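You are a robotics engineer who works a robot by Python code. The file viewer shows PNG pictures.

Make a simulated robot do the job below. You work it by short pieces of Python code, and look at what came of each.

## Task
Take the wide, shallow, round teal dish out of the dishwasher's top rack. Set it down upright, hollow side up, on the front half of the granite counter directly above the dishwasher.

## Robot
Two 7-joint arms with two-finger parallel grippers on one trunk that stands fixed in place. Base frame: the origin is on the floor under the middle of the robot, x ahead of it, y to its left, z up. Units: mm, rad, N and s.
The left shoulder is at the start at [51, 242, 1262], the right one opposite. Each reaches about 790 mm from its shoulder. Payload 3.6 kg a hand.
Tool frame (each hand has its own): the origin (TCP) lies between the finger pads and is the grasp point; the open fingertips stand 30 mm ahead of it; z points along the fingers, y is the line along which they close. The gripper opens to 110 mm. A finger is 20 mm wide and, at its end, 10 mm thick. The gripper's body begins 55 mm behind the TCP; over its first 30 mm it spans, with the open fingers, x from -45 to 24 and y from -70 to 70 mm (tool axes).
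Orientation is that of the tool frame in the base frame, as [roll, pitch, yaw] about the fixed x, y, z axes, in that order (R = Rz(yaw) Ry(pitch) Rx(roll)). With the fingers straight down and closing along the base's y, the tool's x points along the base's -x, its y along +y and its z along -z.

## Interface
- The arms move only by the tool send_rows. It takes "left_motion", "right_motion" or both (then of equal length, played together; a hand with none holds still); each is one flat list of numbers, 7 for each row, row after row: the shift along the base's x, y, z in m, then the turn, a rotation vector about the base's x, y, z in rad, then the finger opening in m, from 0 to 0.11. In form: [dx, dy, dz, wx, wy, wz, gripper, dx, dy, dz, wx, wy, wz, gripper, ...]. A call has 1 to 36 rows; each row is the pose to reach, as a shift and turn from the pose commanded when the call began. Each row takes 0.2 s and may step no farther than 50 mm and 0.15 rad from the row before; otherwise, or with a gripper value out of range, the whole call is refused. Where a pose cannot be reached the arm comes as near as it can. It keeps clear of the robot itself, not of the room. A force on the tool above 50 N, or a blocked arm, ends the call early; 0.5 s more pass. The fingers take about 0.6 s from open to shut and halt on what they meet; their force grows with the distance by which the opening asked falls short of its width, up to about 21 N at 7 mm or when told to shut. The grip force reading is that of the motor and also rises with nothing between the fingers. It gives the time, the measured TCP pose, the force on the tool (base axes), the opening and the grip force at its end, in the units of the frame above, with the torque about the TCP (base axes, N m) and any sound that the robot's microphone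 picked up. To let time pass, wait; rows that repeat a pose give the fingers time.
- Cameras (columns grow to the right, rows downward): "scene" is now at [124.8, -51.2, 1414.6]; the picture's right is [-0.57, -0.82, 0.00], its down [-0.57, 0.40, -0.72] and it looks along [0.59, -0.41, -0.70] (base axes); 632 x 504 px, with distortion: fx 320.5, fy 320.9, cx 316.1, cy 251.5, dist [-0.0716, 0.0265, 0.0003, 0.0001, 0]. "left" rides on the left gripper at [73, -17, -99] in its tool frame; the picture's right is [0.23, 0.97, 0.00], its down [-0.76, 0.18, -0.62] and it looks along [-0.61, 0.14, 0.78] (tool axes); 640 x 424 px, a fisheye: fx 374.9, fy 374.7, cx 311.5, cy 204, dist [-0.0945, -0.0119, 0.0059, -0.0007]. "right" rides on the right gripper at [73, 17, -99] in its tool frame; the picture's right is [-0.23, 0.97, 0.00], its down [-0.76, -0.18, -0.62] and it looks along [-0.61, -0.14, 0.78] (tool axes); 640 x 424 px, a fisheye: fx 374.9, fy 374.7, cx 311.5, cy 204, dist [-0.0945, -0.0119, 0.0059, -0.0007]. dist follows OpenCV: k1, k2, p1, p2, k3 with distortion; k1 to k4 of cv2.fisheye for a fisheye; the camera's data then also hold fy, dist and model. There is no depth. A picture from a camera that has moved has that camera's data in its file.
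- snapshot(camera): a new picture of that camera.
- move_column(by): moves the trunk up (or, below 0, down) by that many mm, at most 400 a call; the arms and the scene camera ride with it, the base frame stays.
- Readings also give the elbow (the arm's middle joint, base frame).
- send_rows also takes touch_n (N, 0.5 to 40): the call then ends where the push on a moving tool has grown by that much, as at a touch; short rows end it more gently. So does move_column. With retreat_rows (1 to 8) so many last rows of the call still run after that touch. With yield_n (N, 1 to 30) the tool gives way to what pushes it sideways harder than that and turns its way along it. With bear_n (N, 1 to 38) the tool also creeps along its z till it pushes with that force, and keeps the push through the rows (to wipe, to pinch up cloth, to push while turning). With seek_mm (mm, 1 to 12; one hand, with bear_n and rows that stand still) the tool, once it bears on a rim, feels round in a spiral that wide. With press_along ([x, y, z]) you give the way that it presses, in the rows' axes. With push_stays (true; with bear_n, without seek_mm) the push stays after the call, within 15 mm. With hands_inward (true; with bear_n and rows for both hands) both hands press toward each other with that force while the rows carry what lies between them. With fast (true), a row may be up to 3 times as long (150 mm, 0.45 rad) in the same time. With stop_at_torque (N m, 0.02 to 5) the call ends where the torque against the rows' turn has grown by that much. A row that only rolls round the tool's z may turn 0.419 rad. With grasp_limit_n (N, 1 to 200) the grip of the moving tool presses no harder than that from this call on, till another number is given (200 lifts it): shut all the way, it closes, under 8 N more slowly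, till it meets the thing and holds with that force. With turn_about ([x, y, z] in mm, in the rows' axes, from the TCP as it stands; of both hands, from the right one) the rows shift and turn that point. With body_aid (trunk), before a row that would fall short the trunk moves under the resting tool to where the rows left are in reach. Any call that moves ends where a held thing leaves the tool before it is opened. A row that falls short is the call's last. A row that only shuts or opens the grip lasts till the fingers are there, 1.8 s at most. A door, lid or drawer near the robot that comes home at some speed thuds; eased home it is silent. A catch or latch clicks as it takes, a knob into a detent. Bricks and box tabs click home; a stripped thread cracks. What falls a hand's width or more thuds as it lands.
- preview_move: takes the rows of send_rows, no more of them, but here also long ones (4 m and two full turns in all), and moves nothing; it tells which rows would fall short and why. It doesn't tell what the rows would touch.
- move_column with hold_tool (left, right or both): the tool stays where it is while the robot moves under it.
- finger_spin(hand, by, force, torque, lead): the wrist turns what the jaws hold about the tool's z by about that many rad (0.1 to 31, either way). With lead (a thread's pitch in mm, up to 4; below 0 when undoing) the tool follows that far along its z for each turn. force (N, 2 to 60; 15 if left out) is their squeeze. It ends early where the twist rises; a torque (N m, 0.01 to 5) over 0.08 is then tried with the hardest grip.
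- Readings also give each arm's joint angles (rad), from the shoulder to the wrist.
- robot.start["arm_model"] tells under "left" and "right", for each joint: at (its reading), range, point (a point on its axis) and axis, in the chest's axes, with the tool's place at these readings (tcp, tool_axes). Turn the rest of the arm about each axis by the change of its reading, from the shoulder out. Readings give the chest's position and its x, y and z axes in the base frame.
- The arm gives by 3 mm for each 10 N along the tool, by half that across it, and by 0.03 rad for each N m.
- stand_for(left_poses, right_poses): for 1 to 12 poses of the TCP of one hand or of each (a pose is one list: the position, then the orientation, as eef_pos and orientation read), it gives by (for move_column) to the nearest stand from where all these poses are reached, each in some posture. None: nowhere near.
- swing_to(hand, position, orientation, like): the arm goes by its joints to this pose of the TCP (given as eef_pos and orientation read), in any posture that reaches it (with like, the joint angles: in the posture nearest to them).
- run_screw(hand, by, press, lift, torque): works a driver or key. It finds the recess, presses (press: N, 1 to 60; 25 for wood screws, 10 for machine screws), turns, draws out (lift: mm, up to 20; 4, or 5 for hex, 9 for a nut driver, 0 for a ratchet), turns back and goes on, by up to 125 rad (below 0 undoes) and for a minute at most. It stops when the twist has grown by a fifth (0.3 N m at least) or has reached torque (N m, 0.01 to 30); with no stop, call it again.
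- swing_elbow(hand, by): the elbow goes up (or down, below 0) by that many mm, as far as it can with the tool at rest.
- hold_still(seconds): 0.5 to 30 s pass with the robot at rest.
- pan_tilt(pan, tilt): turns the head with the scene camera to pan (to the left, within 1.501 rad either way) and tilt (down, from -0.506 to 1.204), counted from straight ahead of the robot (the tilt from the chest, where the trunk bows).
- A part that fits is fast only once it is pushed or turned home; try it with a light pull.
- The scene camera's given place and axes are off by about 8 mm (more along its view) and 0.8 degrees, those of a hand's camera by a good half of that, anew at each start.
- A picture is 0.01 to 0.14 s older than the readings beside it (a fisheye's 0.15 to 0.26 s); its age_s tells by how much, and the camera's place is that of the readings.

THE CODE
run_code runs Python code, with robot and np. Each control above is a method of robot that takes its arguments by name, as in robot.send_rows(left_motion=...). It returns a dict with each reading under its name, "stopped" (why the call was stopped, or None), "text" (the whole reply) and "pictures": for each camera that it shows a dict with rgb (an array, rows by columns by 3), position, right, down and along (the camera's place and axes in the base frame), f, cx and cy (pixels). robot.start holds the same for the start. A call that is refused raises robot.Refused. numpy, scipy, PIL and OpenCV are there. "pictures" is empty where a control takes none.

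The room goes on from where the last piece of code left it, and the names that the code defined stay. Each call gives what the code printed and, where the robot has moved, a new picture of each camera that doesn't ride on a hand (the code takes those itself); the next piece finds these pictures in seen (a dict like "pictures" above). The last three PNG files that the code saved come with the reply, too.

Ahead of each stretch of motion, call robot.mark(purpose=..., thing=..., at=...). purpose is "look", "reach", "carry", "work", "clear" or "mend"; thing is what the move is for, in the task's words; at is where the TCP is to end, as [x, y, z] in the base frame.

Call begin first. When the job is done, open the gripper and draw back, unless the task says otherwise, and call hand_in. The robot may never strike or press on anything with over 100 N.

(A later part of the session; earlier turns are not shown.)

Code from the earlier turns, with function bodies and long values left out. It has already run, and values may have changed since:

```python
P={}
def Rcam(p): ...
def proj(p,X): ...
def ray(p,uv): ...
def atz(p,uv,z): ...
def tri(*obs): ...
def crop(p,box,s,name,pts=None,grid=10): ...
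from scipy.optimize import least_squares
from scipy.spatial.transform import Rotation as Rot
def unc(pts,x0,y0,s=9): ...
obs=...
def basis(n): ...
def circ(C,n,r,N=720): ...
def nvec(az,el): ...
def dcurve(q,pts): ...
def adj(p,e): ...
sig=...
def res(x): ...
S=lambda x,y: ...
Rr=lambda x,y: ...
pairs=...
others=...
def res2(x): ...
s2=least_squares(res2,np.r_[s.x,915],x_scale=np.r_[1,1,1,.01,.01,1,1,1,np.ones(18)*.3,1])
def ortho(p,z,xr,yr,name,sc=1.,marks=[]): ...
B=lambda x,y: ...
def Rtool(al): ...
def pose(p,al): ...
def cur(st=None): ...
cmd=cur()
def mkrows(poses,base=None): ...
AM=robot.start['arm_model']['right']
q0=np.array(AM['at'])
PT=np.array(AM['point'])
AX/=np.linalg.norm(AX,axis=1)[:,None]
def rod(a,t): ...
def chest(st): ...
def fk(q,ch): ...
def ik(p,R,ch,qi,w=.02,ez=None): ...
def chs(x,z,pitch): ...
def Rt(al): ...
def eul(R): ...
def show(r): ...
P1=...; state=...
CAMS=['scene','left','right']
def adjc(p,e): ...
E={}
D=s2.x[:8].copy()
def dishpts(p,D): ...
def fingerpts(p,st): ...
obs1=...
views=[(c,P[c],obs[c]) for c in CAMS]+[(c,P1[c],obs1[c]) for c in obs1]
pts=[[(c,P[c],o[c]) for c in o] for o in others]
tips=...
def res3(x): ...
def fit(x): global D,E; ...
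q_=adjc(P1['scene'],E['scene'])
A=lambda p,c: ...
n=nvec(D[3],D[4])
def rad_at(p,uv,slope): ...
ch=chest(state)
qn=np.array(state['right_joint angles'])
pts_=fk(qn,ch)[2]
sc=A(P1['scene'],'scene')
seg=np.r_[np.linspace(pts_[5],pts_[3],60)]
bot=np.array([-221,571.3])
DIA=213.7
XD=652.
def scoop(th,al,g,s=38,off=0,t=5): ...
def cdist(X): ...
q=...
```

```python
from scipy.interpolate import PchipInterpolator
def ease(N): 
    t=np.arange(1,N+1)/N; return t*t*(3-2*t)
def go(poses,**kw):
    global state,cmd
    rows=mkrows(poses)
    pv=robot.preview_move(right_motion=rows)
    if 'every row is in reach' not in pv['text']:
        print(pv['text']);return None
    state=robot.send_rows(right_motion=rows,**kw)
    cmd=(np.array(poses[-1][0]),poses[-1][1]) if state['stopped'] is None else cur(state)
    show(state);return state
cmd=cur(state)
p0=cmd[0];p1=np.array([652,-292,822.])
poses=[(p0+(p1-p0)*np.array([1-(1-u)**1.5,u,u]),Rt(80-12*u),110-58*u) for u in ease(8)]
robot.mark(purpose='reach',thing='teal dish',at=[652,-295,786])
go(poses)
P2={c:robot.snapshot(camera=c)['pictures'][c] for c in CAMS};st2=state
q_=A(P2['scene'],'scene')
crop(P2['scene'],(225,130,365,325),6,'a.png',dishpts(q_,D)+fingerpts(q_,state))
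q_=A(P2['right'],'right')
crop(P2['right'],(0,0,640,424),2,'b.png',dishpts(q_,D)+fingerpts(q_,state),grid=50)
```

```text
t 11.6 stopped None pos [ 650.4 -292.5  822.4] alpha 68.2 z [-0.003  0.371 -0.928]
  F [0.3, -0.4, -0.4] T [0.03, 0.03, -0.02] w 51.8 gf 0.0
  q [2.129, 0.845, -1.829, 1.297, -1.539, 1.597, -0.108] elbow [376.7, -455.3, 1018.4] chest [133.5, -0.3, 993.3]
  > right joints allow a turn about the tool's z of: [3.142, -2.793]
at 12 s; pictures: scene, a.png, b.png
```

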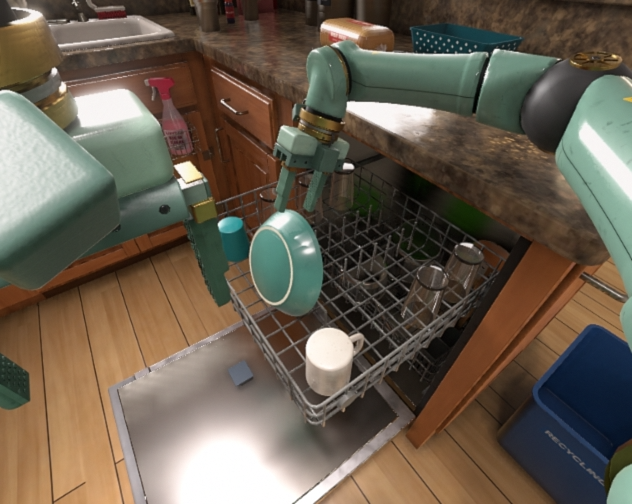

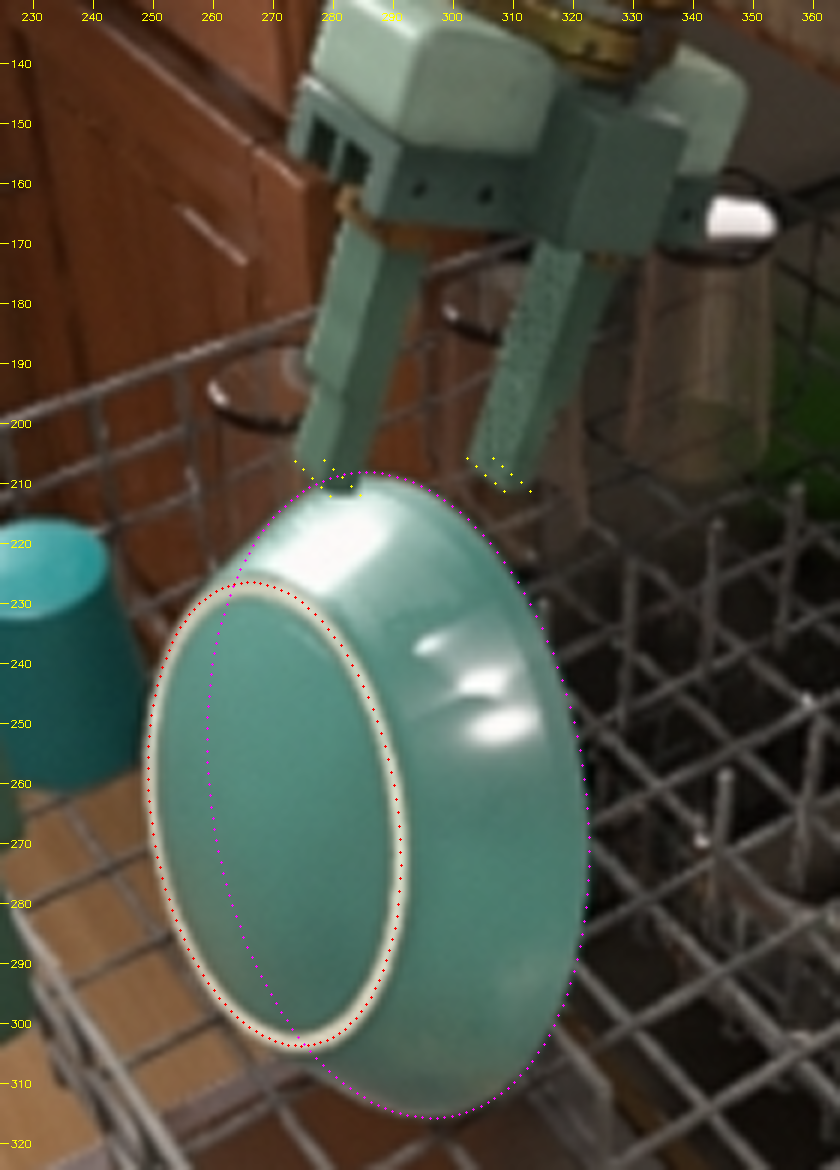

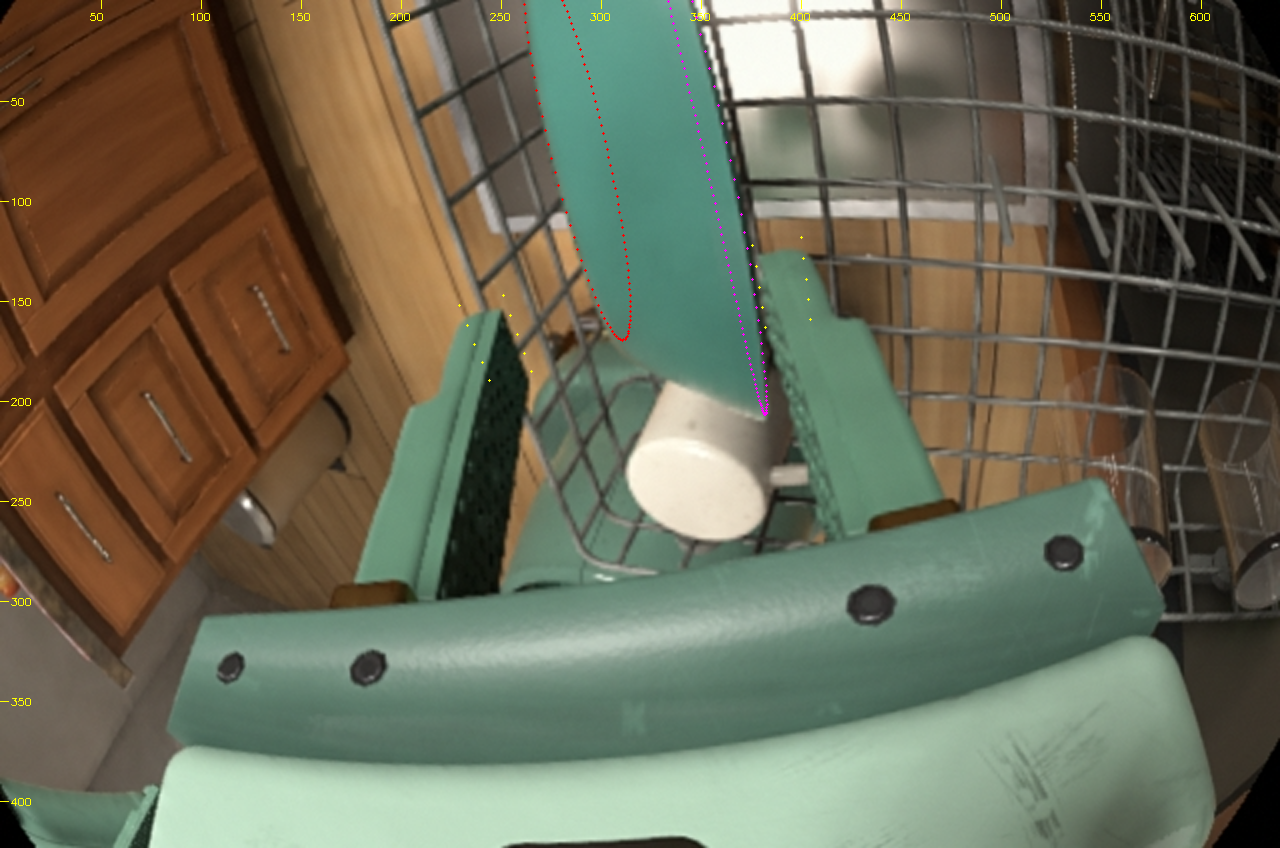

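```python
robot.mark(purpose='reach',thing='teal dish',at=[652,-234,787])
state=robot.swing_elbow(hand='right',by=60);show(state)
if state['stopped'] is None and state['right_elbow'][2]>1055:
    a=scoop(0,64,8,38,8)
    poses=[(p1+(a[0]-p1)*u,Rt(68-4*u),w) for u,w in [(.5,52),(1,47)]]
    poses+=[scoop(*k) for k in [(0,63,6,38,0),(4,61.5,5.5,38,0),(8,60,5,38,0),(12,57.5,5,38,0),(16,55,5,38,0)]]
    ws=[52,47,38,35,32,29,26]
    poses=[(p,R,w-.1*i) for i,((p,R,_),w) in enumerate(zip(poses,ws))]
    go(poses,touch_n=6)
def Dpiv(th):
    R=Rot.from_rotvec([-np.radians(th),0,0]).as_matrix();b=np.r_[652,bot];d=D.copy();d[:3]=b+R@(D[:3]-b);d[4]-=np.radians(th);return d
P3={c:robot.snapshot(camera=c)['pictures'][c] for c in CAMS};st3=state
q_=A(P3['scene'],'scene')
crop(P3['scene'],(205,140,345,335),6,'a.png',dishpts(q_,Dpiv(16))+fingerpts(q_,state))
q_=A(P3['right'],'right')
crop(P3['right'],(0,0,640,424),2,'b.png',dishpts(q_,Dpiv(16))+fingerpts(q_,state),grid=50)
```

```text
t 12.9 stopped None pos [ 651.3 -292.7  820.8] alpha 68.1 z [-0.005  0.372 -0.928]
  F [-1.1, -0.3, -0.7] T [0.0, 0.02, 0.0] w 51.8 gf 0.0
  q [2.4, 0.728, -2.351, 1.29, -1.084, 1.354, -0.185] elbow [380.1, -432.6, 1079.3] chest [133.5, 0.7, 993.9]
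t 17.4 stopped None pos [ 651.8 -234.5  787.6] alpha 55.0 z [-0.003  0.574 -0.819]
  F [1.1, 0.3, 1.0] T [0.01, -0.01, -0.05] w 25.5 gf 0.6
  q [2.182, 0.764, -2.117, 1.314, -1.004, 1.232, -0.152] elbow [391.9, -438.4, 1027.4] chest [134.4, 0.2, 993.1]
  > right joints allow a turn about the tool's z of: [3.316, -2.793]
at 17 s; pictures: scene, a.png, b.png
```

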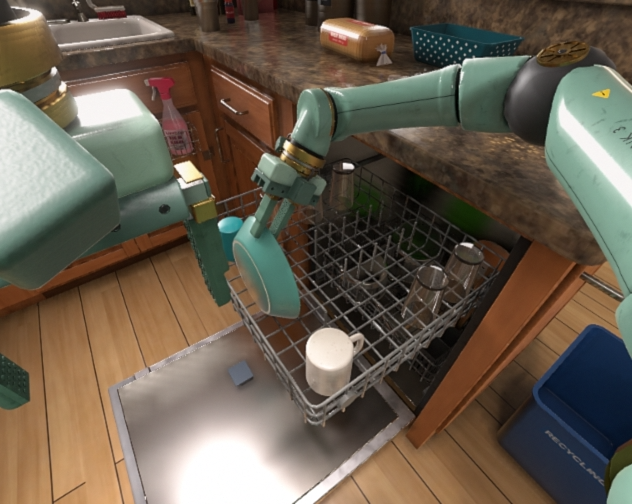

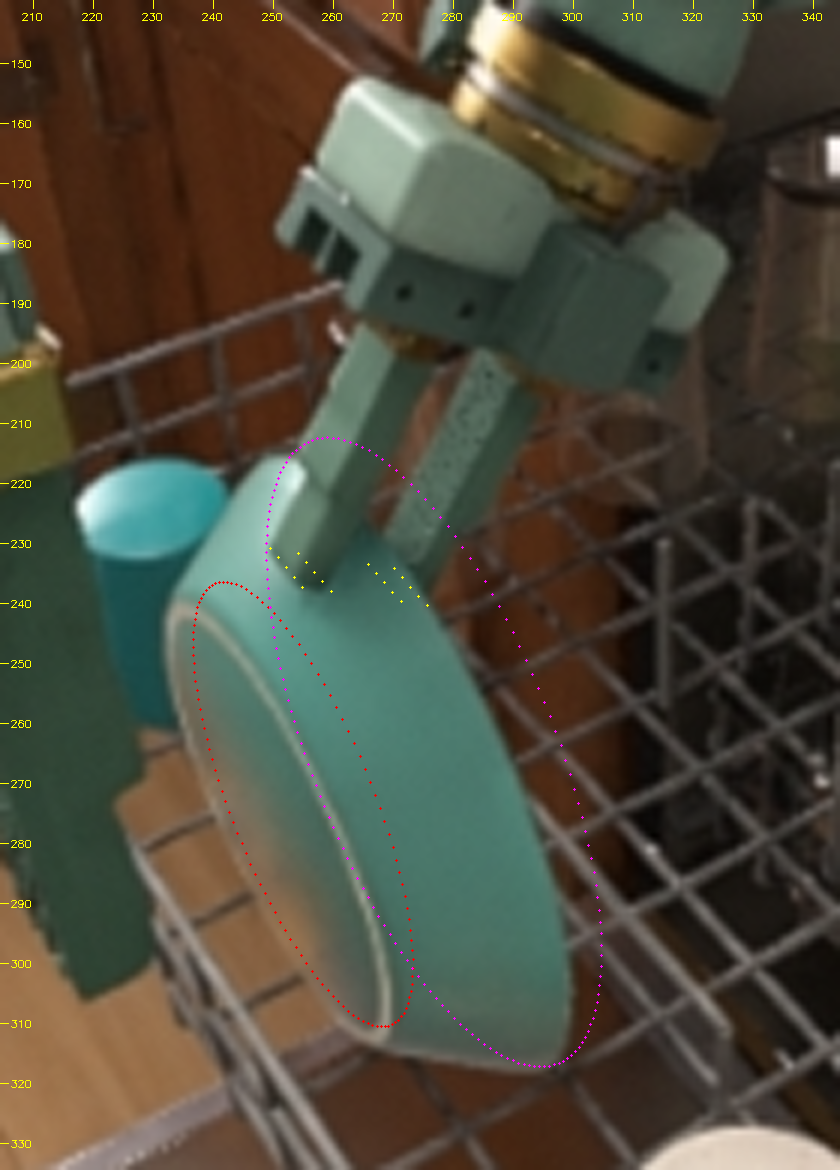

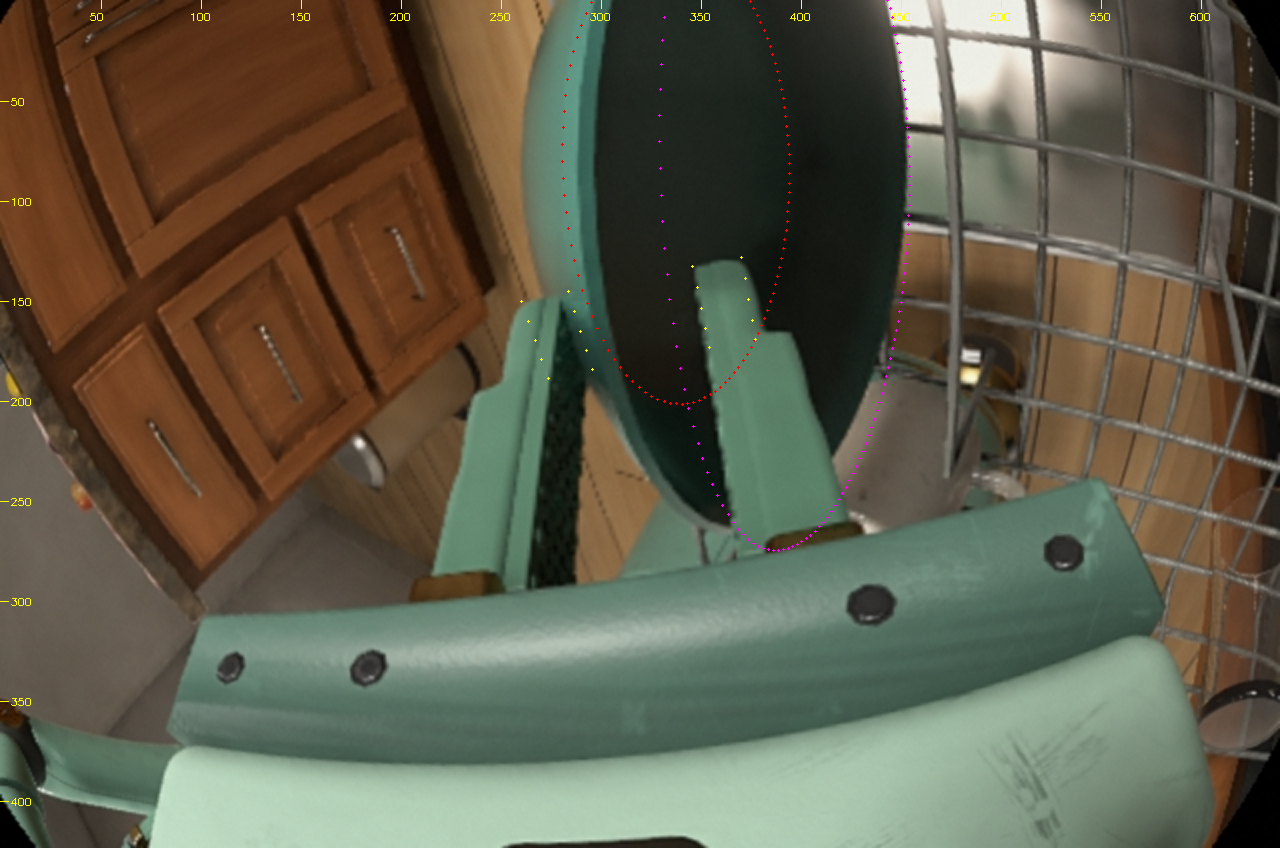

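```python
def fitpose(vs,d0):
    def f(x):
        C=x[:3];n=nvec(x[3],x[4]);out=[]
        for p,o in vs:
            if 'foot' in o: out+=list(dcurve(proj(p,circ(C,n,D[5])),np.array(o['foot'],float))/o.get('s',.6))
            if 'rim' in o: out+=list(dcurve(proj(p,circ(C-D[7]*n,n,D[6])),np.array(o['rim'],float))/o.get('s',.6))
        return np.array(out)
    s=least_squares(f,d0[:5],x_scale=[1,1,1,.01,.01]);d=np.r_[s.x,D[5:]]
    n=nvec(d[3],d[4]);rim=circ(d[:3]-d[7]*n,n,d[6])
    print(d,'cost',s.cost,'lean',np.degrees(d[4]),'top',rim[rim[:,2].argmax()],'bottom',rim[rim[:,2].argmin()])
    return d
vs=[(A(P3['scene'],'scene'),{'foot':unc([(180,603),(230,648),(290,735),(345,850),(380,950),(387,1015),(370,1038),(300,970),(230,850),(180,715),(168,640)],205,140,6),
 'rim':unc([(283,455),(390,540),(450,625),(505,730),(550,850),(572,960),(567,1035),(535,1070)],205,140,6)}),
 (A(P3['right'],'right'),{'s':1.5,'rim':unc([(582,20),(577,120),(579,220),(590,320),(622,420),(670,495),(715,528),(845,440),(885,330),(907,200),(903,70)],0,0,2)})]
D3=fitpose(vs,Dpiv(20))
def indish(X,d):
    n=nvec(d[3],d[4]);v=np.array(X)-d[:3];h=-(v@n);return np.linalg.norm(v+h*n).round(1),h.round(1)
t,R=cur(state)
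for s_ in(-1,1): print(indish(t+R@[0,s_*12.75,30],D3))
crop(P3['right'],(240,0,480,280),4,'b.png',dishpts(q_,D3),grid=20)
```

```text
[ 653.59  -179.725  678.042   -0.01     0.017   73.676  106.849   43.145] cost 6.081618132368503 lean 0.969128640753283 top [ 653.809 -224.671  784.146] bottom [ 653.772 -221.057  570.479]
(np.float64(92.8), np.float64(25.5))
(np.float64(78.5), np.float64(46.6))
at 17 s; pictures: b.png
```

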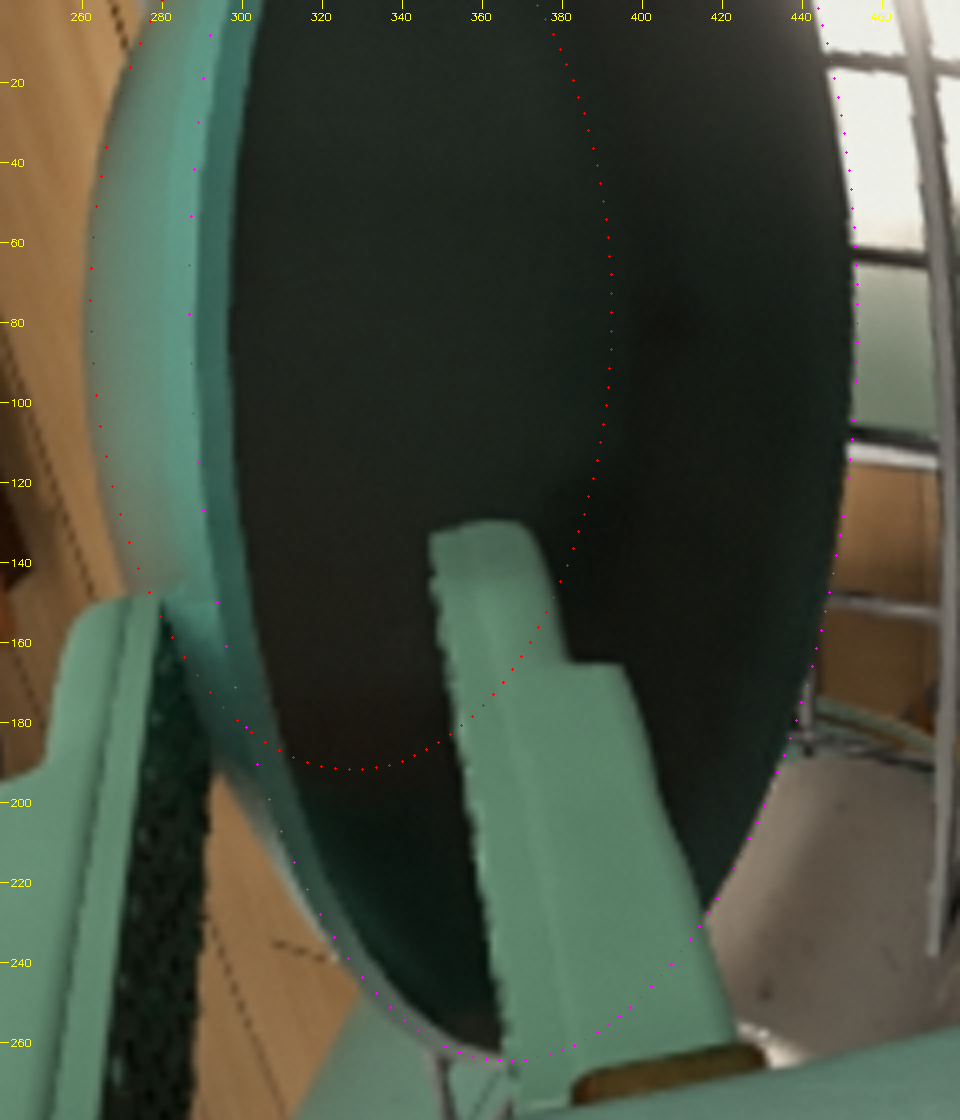

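```python
bot=np.array([-221,570.7])
tip=(cmd[0]+cmd[1]@[0,-12.75,30])[1:]-bot
rho=np.linalg.norm(tip);psi=np.arctan2(*tip);print(rho,np.degrees(psi))
def bytip(tip,al,w,x=653):
    R=Rt(al);return np.r_[x,tip]-R@[0,-w/2,30],R,w
poses=[]
for u in np.arange(1,7)/6:
    a=psi+np.radians(19.5)*u
    poses.append(bytip(bot+rho*np.array([np.sin(a),np.cos(a)]),55-5*u,25.4,652+u))
robot.mark(purpose='reach',thing='teal dish',at=[float(v) for v in poses[-1][0]])
go(poses,touch_n=6)
P4={c:robot.snapshot(camera=c)['pictures'][c] for c in CAMS};st4=state
q_=A(P4['scene'],'scene')
crop(P4['scene'],(185,170,325,345),6,'a.png',dishpts(q_,Dpiv(37))+fingerpts(q_,state))
q_=A(P4['left'],'left')
crop(P4['left'],(60,50,260,280),4,'c.png',dishpts(q_,Dpiv(37))+fingerpts(q_,state))
q_=A(P4['right'],'right')
crop(P4['right'],(0,0,640,424),2,'b.png',dishpts(q_,Dpiv(37))+fingerpts(q_,state),grid=50)
```

```text
199.85797359898882 4.310301082078507
t 20.5 stopped None pos [ 653.8 -171.1  768.3] alpha 50.0 z [-0.001  0.642 -0.766]
  F [-0.1, -0.7, 0.8] T [-0.01, 0.04, 0.02] w 25.8 gf 0.1
  q [2.084, 0.688, -2.039, 1.339, -0.944, 1.093, -0.065] elbow [408.9, -420.5, 1007.3] chest [134.4, 0.1, 993.0]
  > right joints allow a turn about the tool's z of: [3.316, -2.967]
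at 20 s; pictures: scene, a.png, c.png, b.png
```

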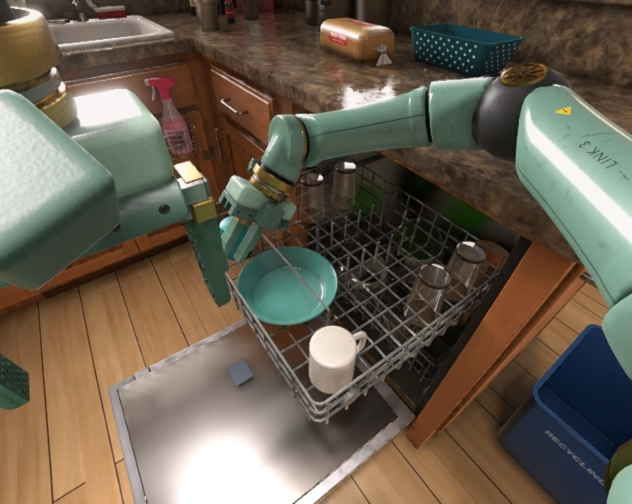

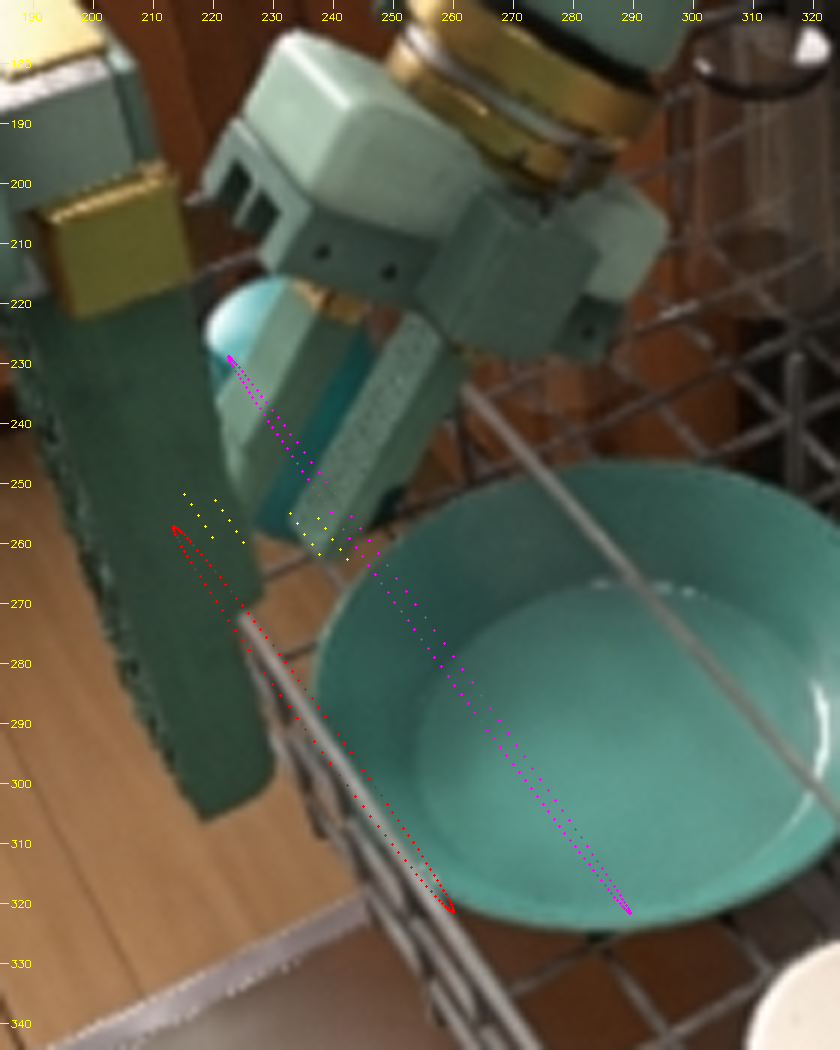

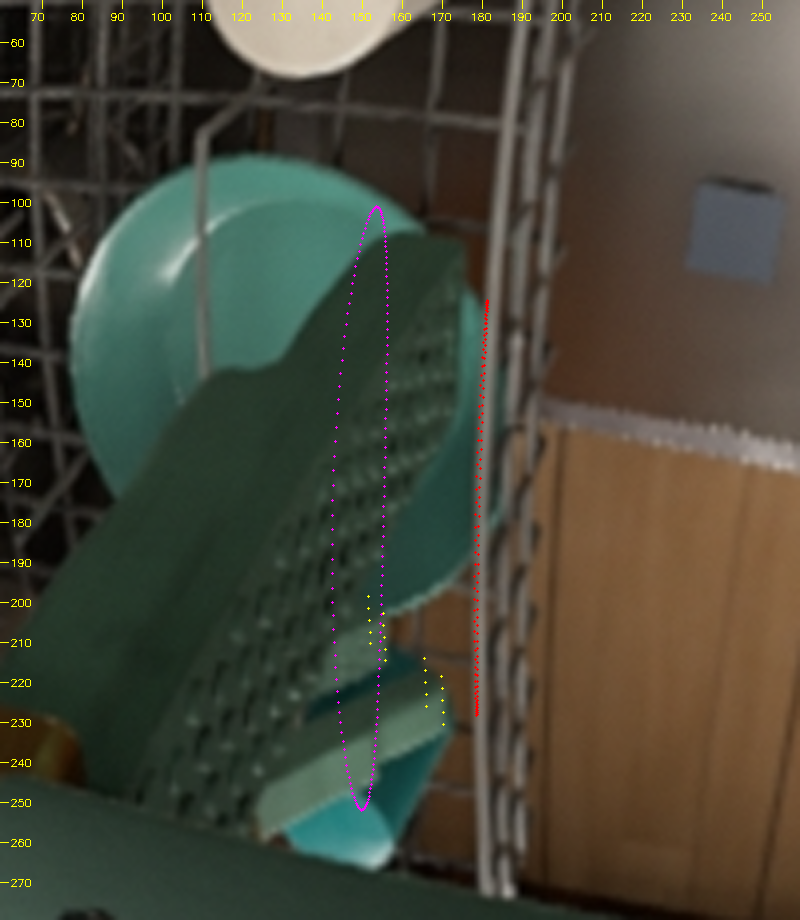

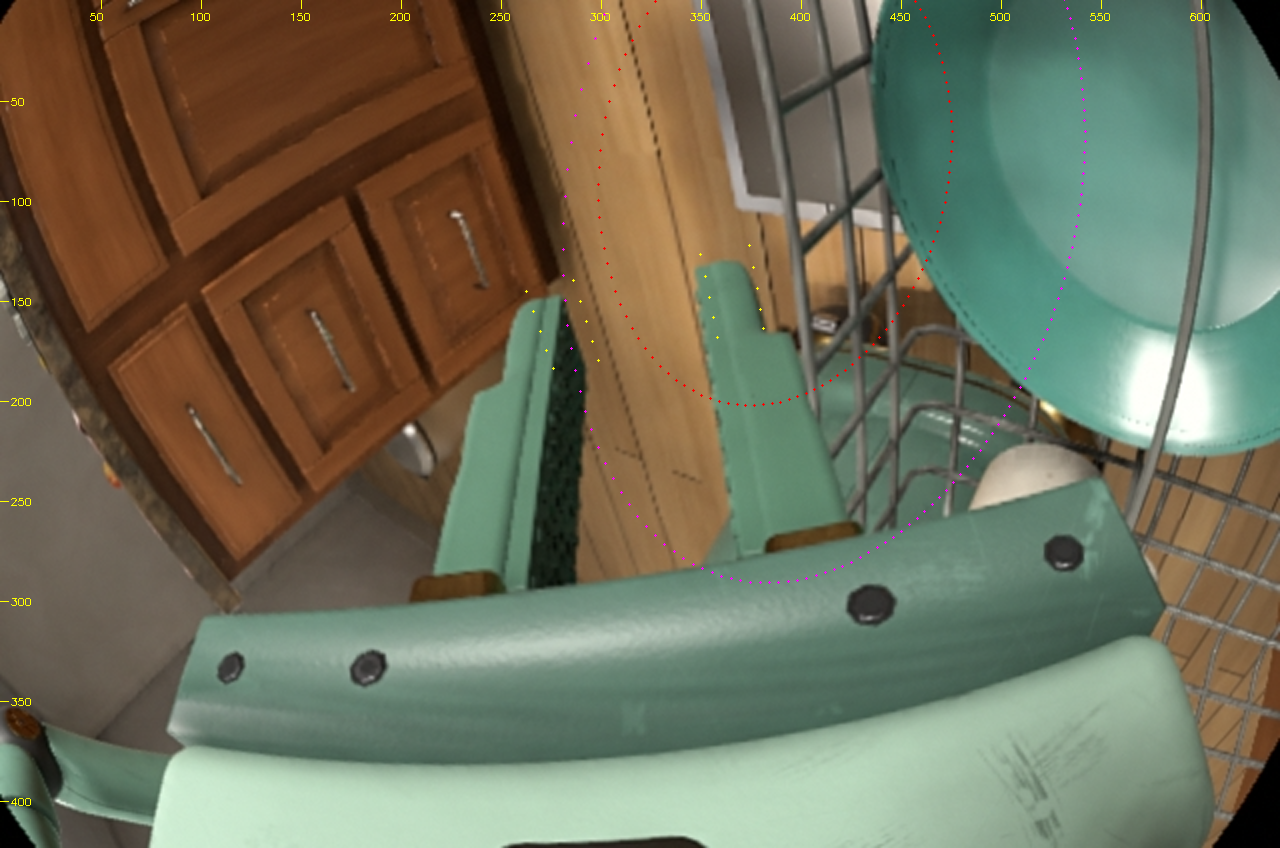

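```python
print(state['text'])
crop(P4['scene'],(220,190,400,340),6,'a.png')
crop(P4['scene'],(330,130,530,350),5,'c.png')
crop(P4['right'],(360,0,640,320),3,'b.png',grid=20)
```

```text
t: 20.5
left_eef_pos: [410.5, -16.3, 984.0]
left_orientation: [-3.142, -0.001, -3.14]
left_wrist_force: [-0.4, -0.2, 0.3]
left_ft_torque: [-0.03, -0.01, -0.04]
left_width: 110.2
left_gripper_force: 0.0
left_joint angles: [2.52, 0.187, -1.513, 1.831, -1.607, 1.922, -2.1]
left_elbow: [412.4, 274.3, 1159.8]
right_eef_pos: [653.8, -171.1, 768.3]
right_orientation: [-2.444, -0.001, 0.002]
right_wrist_force: [-0.1, -0.7, 0.8]
right_ft_torque: [-0.01, 0.04, 0.02]
right_width: 25.8
right_gripper_force: 0.1
right_joint angles: [2.084, 0.688, -2.039, 1.339, -0.944, 1.093, -0.065]
right_elbow: [408.9, -420.5, 1007.3]
right joints allow a turn about the tool's z of: [3.316, -2.967]
trunk travel left (down, up): [-106.0, 657.0]
chest position: [134.4, 0.1, 993.0]
chest axes: [[0.9287, 0.0, -0.3708], [0.0, 1.0, 0.0001], [0.3708, -0.0001, 0.9287]]
head pan, tilt: [-0.606, 0.771]
at 20 s; pictures: a.png, c.png, b.png
```

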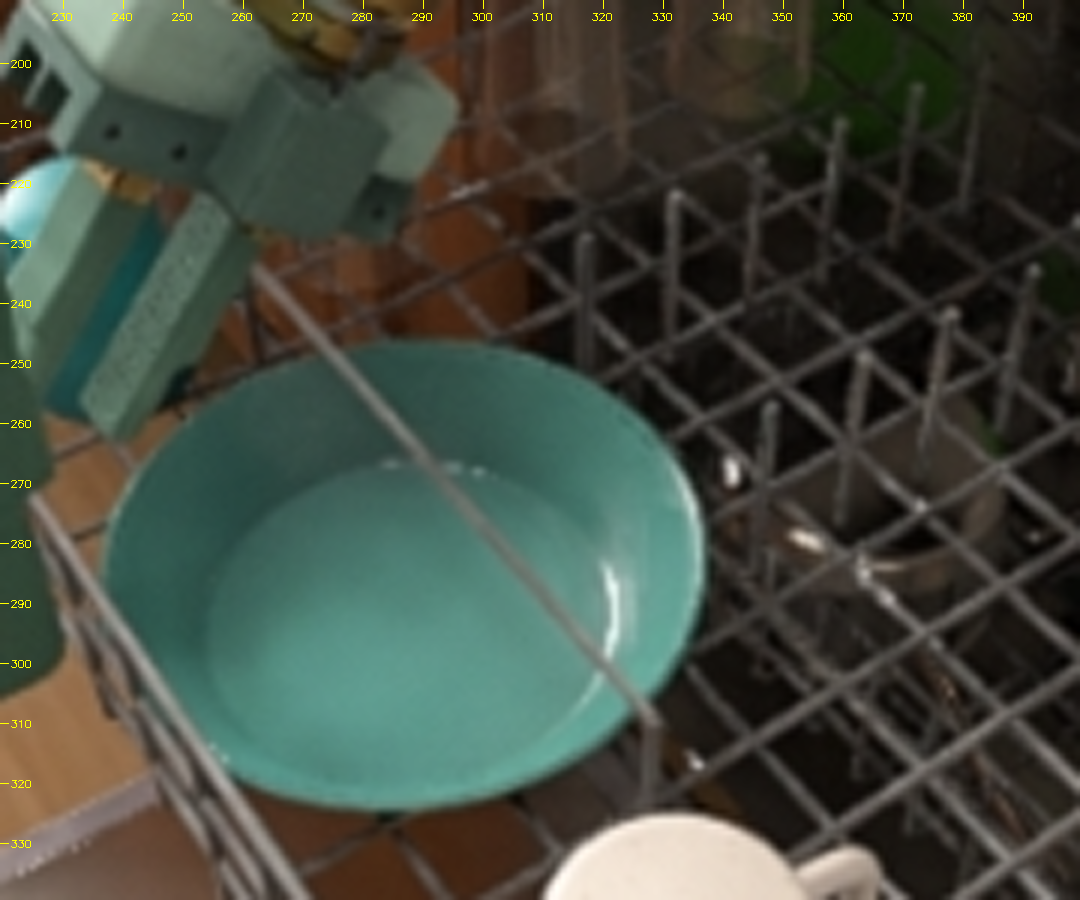

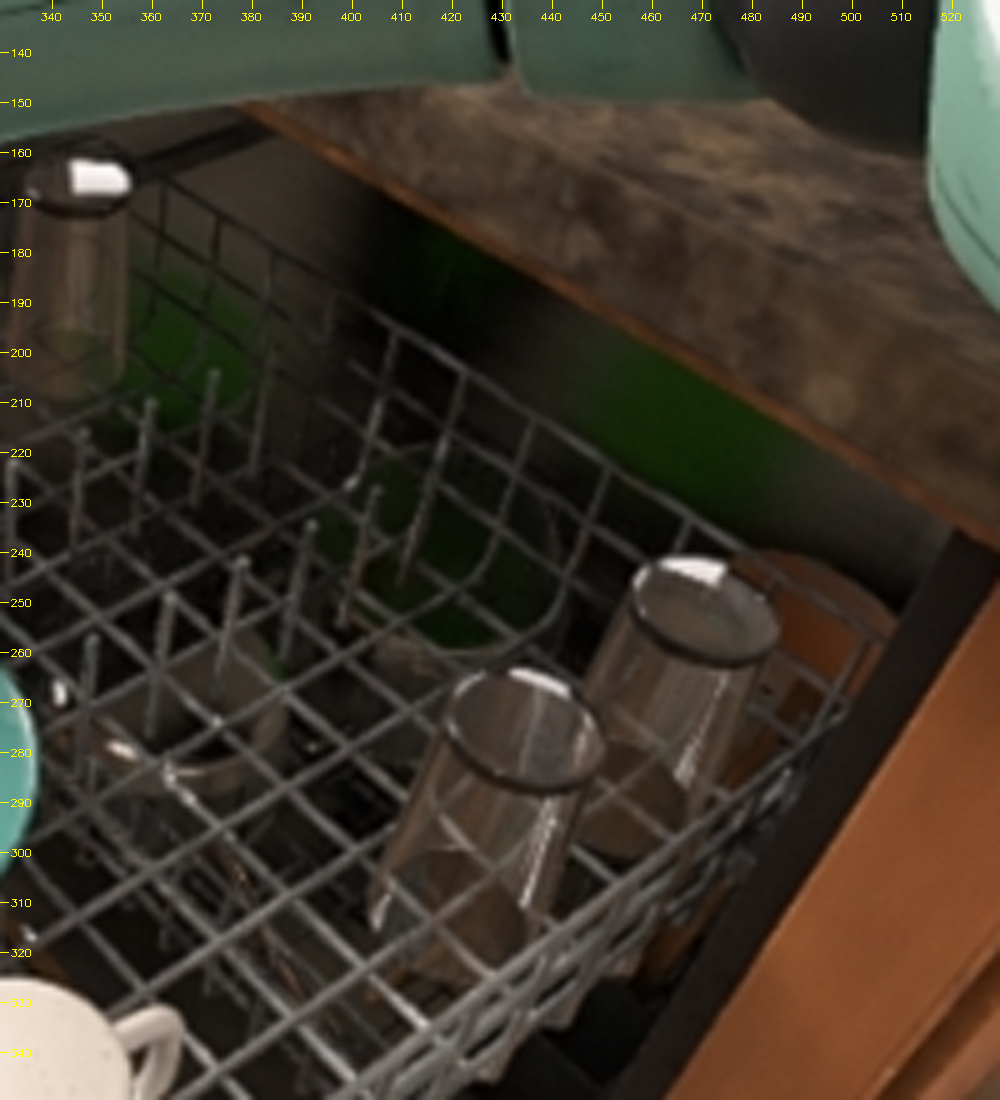

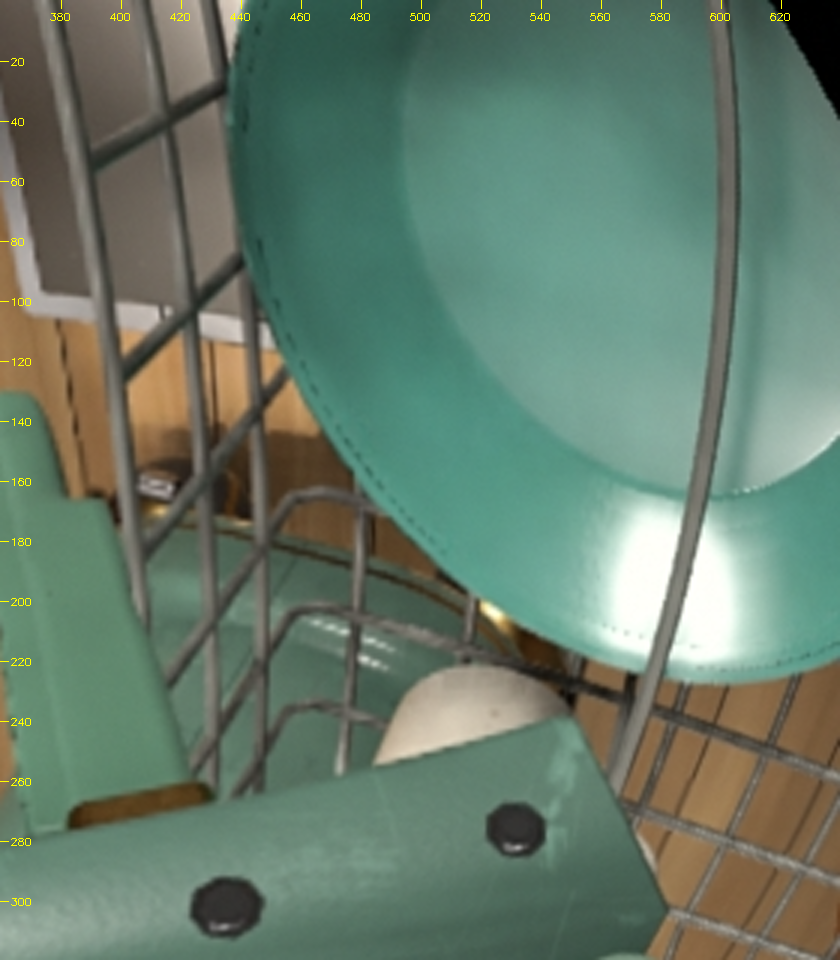

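```python
sc=A(P4['scene'],'scene');rc=A(P4['right'],'right');lc=A(P4['left'],'left')
def fitrim(vs,c0,u0):
    a,b=basis(np.array(u0,float)/np.linalg.norm(u0))
    def U(x): u=np.array(u0)/np.linalg.norm(u0)+x[3]*a+x[4]*b;return u/np.linalg.norm(u)
    def f(x): return np.concatenate([dcurve(proj(p,circ(x[:3],U(x),D[6])),np.array(o,float))/s_ for p,o,s_ in vs])
    s=least_squares(f,np.r_[c0,0,0],x_scale=[1,1,1,.01,.01]);print('rim centre',s.x[:3],'up',U(s.x),'cost',s.cost);return s.x[:3],U(s.x)
vs=[(sc,unc([(103,575),(125,480),(190,410),(270,365),(420,338),(530,355),(630,400),(690,470),(707,560),(685,660),(600,757),(500,797),(380,812),(270,795)],220,190,6),.5),
 (rc,unc([(240,5),(226,110),(238,240),(283,380),(370,505),(480,598),(600,662),(720,685),(830,672)],360,0,3),1.5),
 (lc,unc([(115,495),(80,420),(70,340),(90,255),(160,180),(250,153),(340,172),(420,228)],60,50,4),.7)]
C4,U4=fitrim(vs,[650,-260,615],[0,-.1,1])
rim=circ(C4,U4,D[6]);print('back',rim[rim[:,1].argmin()],'front',rim[rim[:,1].argmax()])
print('rail near',tri((sc,unc([(655,718)],220,190,6)[0]),(lc,unc([(203,133)],60,50,4)[0])))
print('rail far',atz(sc,unc([(255,265)],220,190,6)[0],659), 'rail R',[atz(rc,u,659) for u in unc([(720,10),(725,300),(680,580)],360,0,3)])
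print('front rail',[atz(rc,u,685) for u in unc([(50,10),(100,260),(142,600)],360,0,3)],[atz(sc,u,685) for u in unc([(36,500),(290,875)],220,190,6)])
s0=A(P['scene'],'scene');s1=A(P1['scene'],'scene');r2=A(P2['right'],'right');r1=A(P1['right'],'right')
print('tine (before)',tri((s0,B(552,412)),(s1,unc([(725,413)],225,190,6)[0]),(r2,(504,121))))
print('tine2 (before)',tri((s0,B(469,325)),(s1,unc([(543,243)],225,190,6)[0])))
print('tine now',atz(sc,unc([(770,405)],220,190,6)[0],640),atz(s1,unc([(725,413)],225,190,6)[0],640))
print('glass near',tri((s0,B(727,507)),(s1,(432,276.5)),(r1,(548,150))))
print('glass far',tri((s0,B(299,232)),(s1,unc([(232,965)],225,0,5)[0])),tri((s0,B(413,182)),(s1,unc([(423,897)],225,0,5)[0])))
def aty(p,uv,y): v=ray(p,uv);return p['position']+v*(y-p['position'][1])/v[1]
for uv in unc([(300,150),(600,320),(940,525)],330,130,5): print('under edge',aty(sc,uv,-432),aty(sc,uv,-460))
# which joint path does the arm take? compare with least joint motion
def jac(q,ch):
    R=ch[1].copy();t=ch[0].copy();ax=[];pt=[]
    for i in range(7):
        pt.append(R@PT[i]+t);ax.append(R@AX[i]);Ri=rod(AX[i],q[i]-q0[i]);t=t+R@(PT[i]-Ri@PT[i]);R=R@Ri
    p=R@np.array(AM['tcp'])+t;ax=np.array(ax);pt=np.array(pt)
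    return p,R@np.array(AM['tool_axes']).T,np.r_[np.cross(ax,p-pt).T/1000,ax.T],pt
def track(q,ch,p,R,N=20):
    q=np.array(q,float);pa,Ra,_,_=jac(q,ch);rv=Rot.from_matrix(R@Ra.T).as_rotvec()
    for u in list(np.arange(1,N+1)/N)+[1,1]:
        a,b,J,_=jac(q,ch);e=np.r_[(pa+(p-pa)*u-a)/1000,Rot.from_matrix(Rot.from_rotvec(rv*u).as_matrix()@Ra@b.T).as_rotvec()]
        q=q+np.linalg.pinv(J)@e
    return q
ch=chest(state)
print(track(qn,ch,*cur(st2)),st2['right_joint angles'])
print(track([2.4,0.728,-2.351,1.29,-1.084,1.354,-0.185],ch,*cur(st3)),st3['right_joint angles'])
print(track(st3['right_joint angles'],ch,*cur(st4)),st4['right_joint angles'])
```

```text
rim centre [ 651.78  -256.442  617.936] up [-0.015 -0.009  1.   ] cost 14.773926330753875
back [ 651.577 -363.286  616.924] front [ 651.516 -149.598  618.941]
rail near (array([ 526.332, -270.991,  648.819]), [array([-0.1,  0.5]), array([-0.6,  0.5])])
rail far [ 770.377 -265.321  659.   ] rail R [array([ 717.34 , -264.929,  659.   ]), array([ 665.611, -264.855,  659.   ]), array([ 607.351, -265.154,  659.   ])]
front rail [array([ 705.227, -151.649,  685.   ]), array([ 659.379, -152.424,  685.   ]), array([ 584.158, -152.819,  685.   ])] [array([ 681.897, -144.943,  685.   ]), array([ 520.699, -146.759,  685.   ])]
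tine (before) (array([ 599.465, -381.616,  668.402]), [array([-8. ,  4.6]), array([ 5.8, -3.8]), array([15.2,  5.5])])
tine2 (before) (array([ 831.843, -468.201,  523.952]), [array([-3.4, -1.1]), array([4.4, 1.4])])
tine now [ 618.508 -390.741  640.   ] [ 618.378 -384.043  640.   ]
glass near (array([ 453.71 , -450.8  ,  690.751]), [array([ 0.4, -0.3]), array([-0.8,  0.5]), array([0.1, 0.4])])
glass far (array([ 840.752, -331.982,  704.297]), [array([-0.1, -0. ]), array([0.2, 0. ])]) (array([ 839.414, -438.684,  705.244]), [array([0.1, 0. ]), array([-0.1, -0.1])])
under edge [ 586.771 -432.     872.35 ] [ 611.08  -460.     853.253]
under edge [ 464.181 -432.     874.034] [ 479.4   -460.     855.063]
under edge [ 357.253 -432.     873.469] [ 364.543 -460.     854.455]
[ 2.14   0.846 -1.847  1.3   -1.527  1.587 -0.105] [2.129, 0.845, -1.829, 1.297, -1.539, 1.597, -0.108]
[ 2.229  0.741 -2.21   1.308 -0.913  1.205 -0.192] [2.182, 0.764, -2.117, 1.314, -1.004, 1.232, -0.152]
[ 2.085  0.684 -2.05   1.325 -0.927  1.095 -0.082] [2.084, 0.688, -2.039, 1.339, -0.944, 1.093, -0.065]
at 20 s; pictures: none, as the robot has not moved
```

```python
print(tri((s1,unc([(725,413)],225,190,6)[0]),(r2,(504,121))))
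print(tri((s1,(361.5,249)),(r2,(553,127))))
X=tri((s1,unc([(725,413)],225,190,6)[0]),(r2,(504,121)))[0]
crop(P['scene'],(270,240,380,330),9,'a.png',[(proj(s0,X),(255,0,0))])
crop(P3['right'],(440,0,640,300),4,'b.png',[(proj(A(P3['right'],'right'),X),(255,0,0))],grid=20)
crop(P4['left'],(0,40,160,220),6,'c.png',[(proj(lc,X+[0,-7,0]),(255,0,0))])
```

```text
(array([ 600.851, -368.914,  663.692]), [array([ 0.3, -0.1]), array([-0.8, -0.6])])
(array([ 601.123, -411.077,  666.706]), [array([-0.1,  0. ]), array([0.1, 0.1])])
at 20 s; pictures: a.png, b.png, c.png
```

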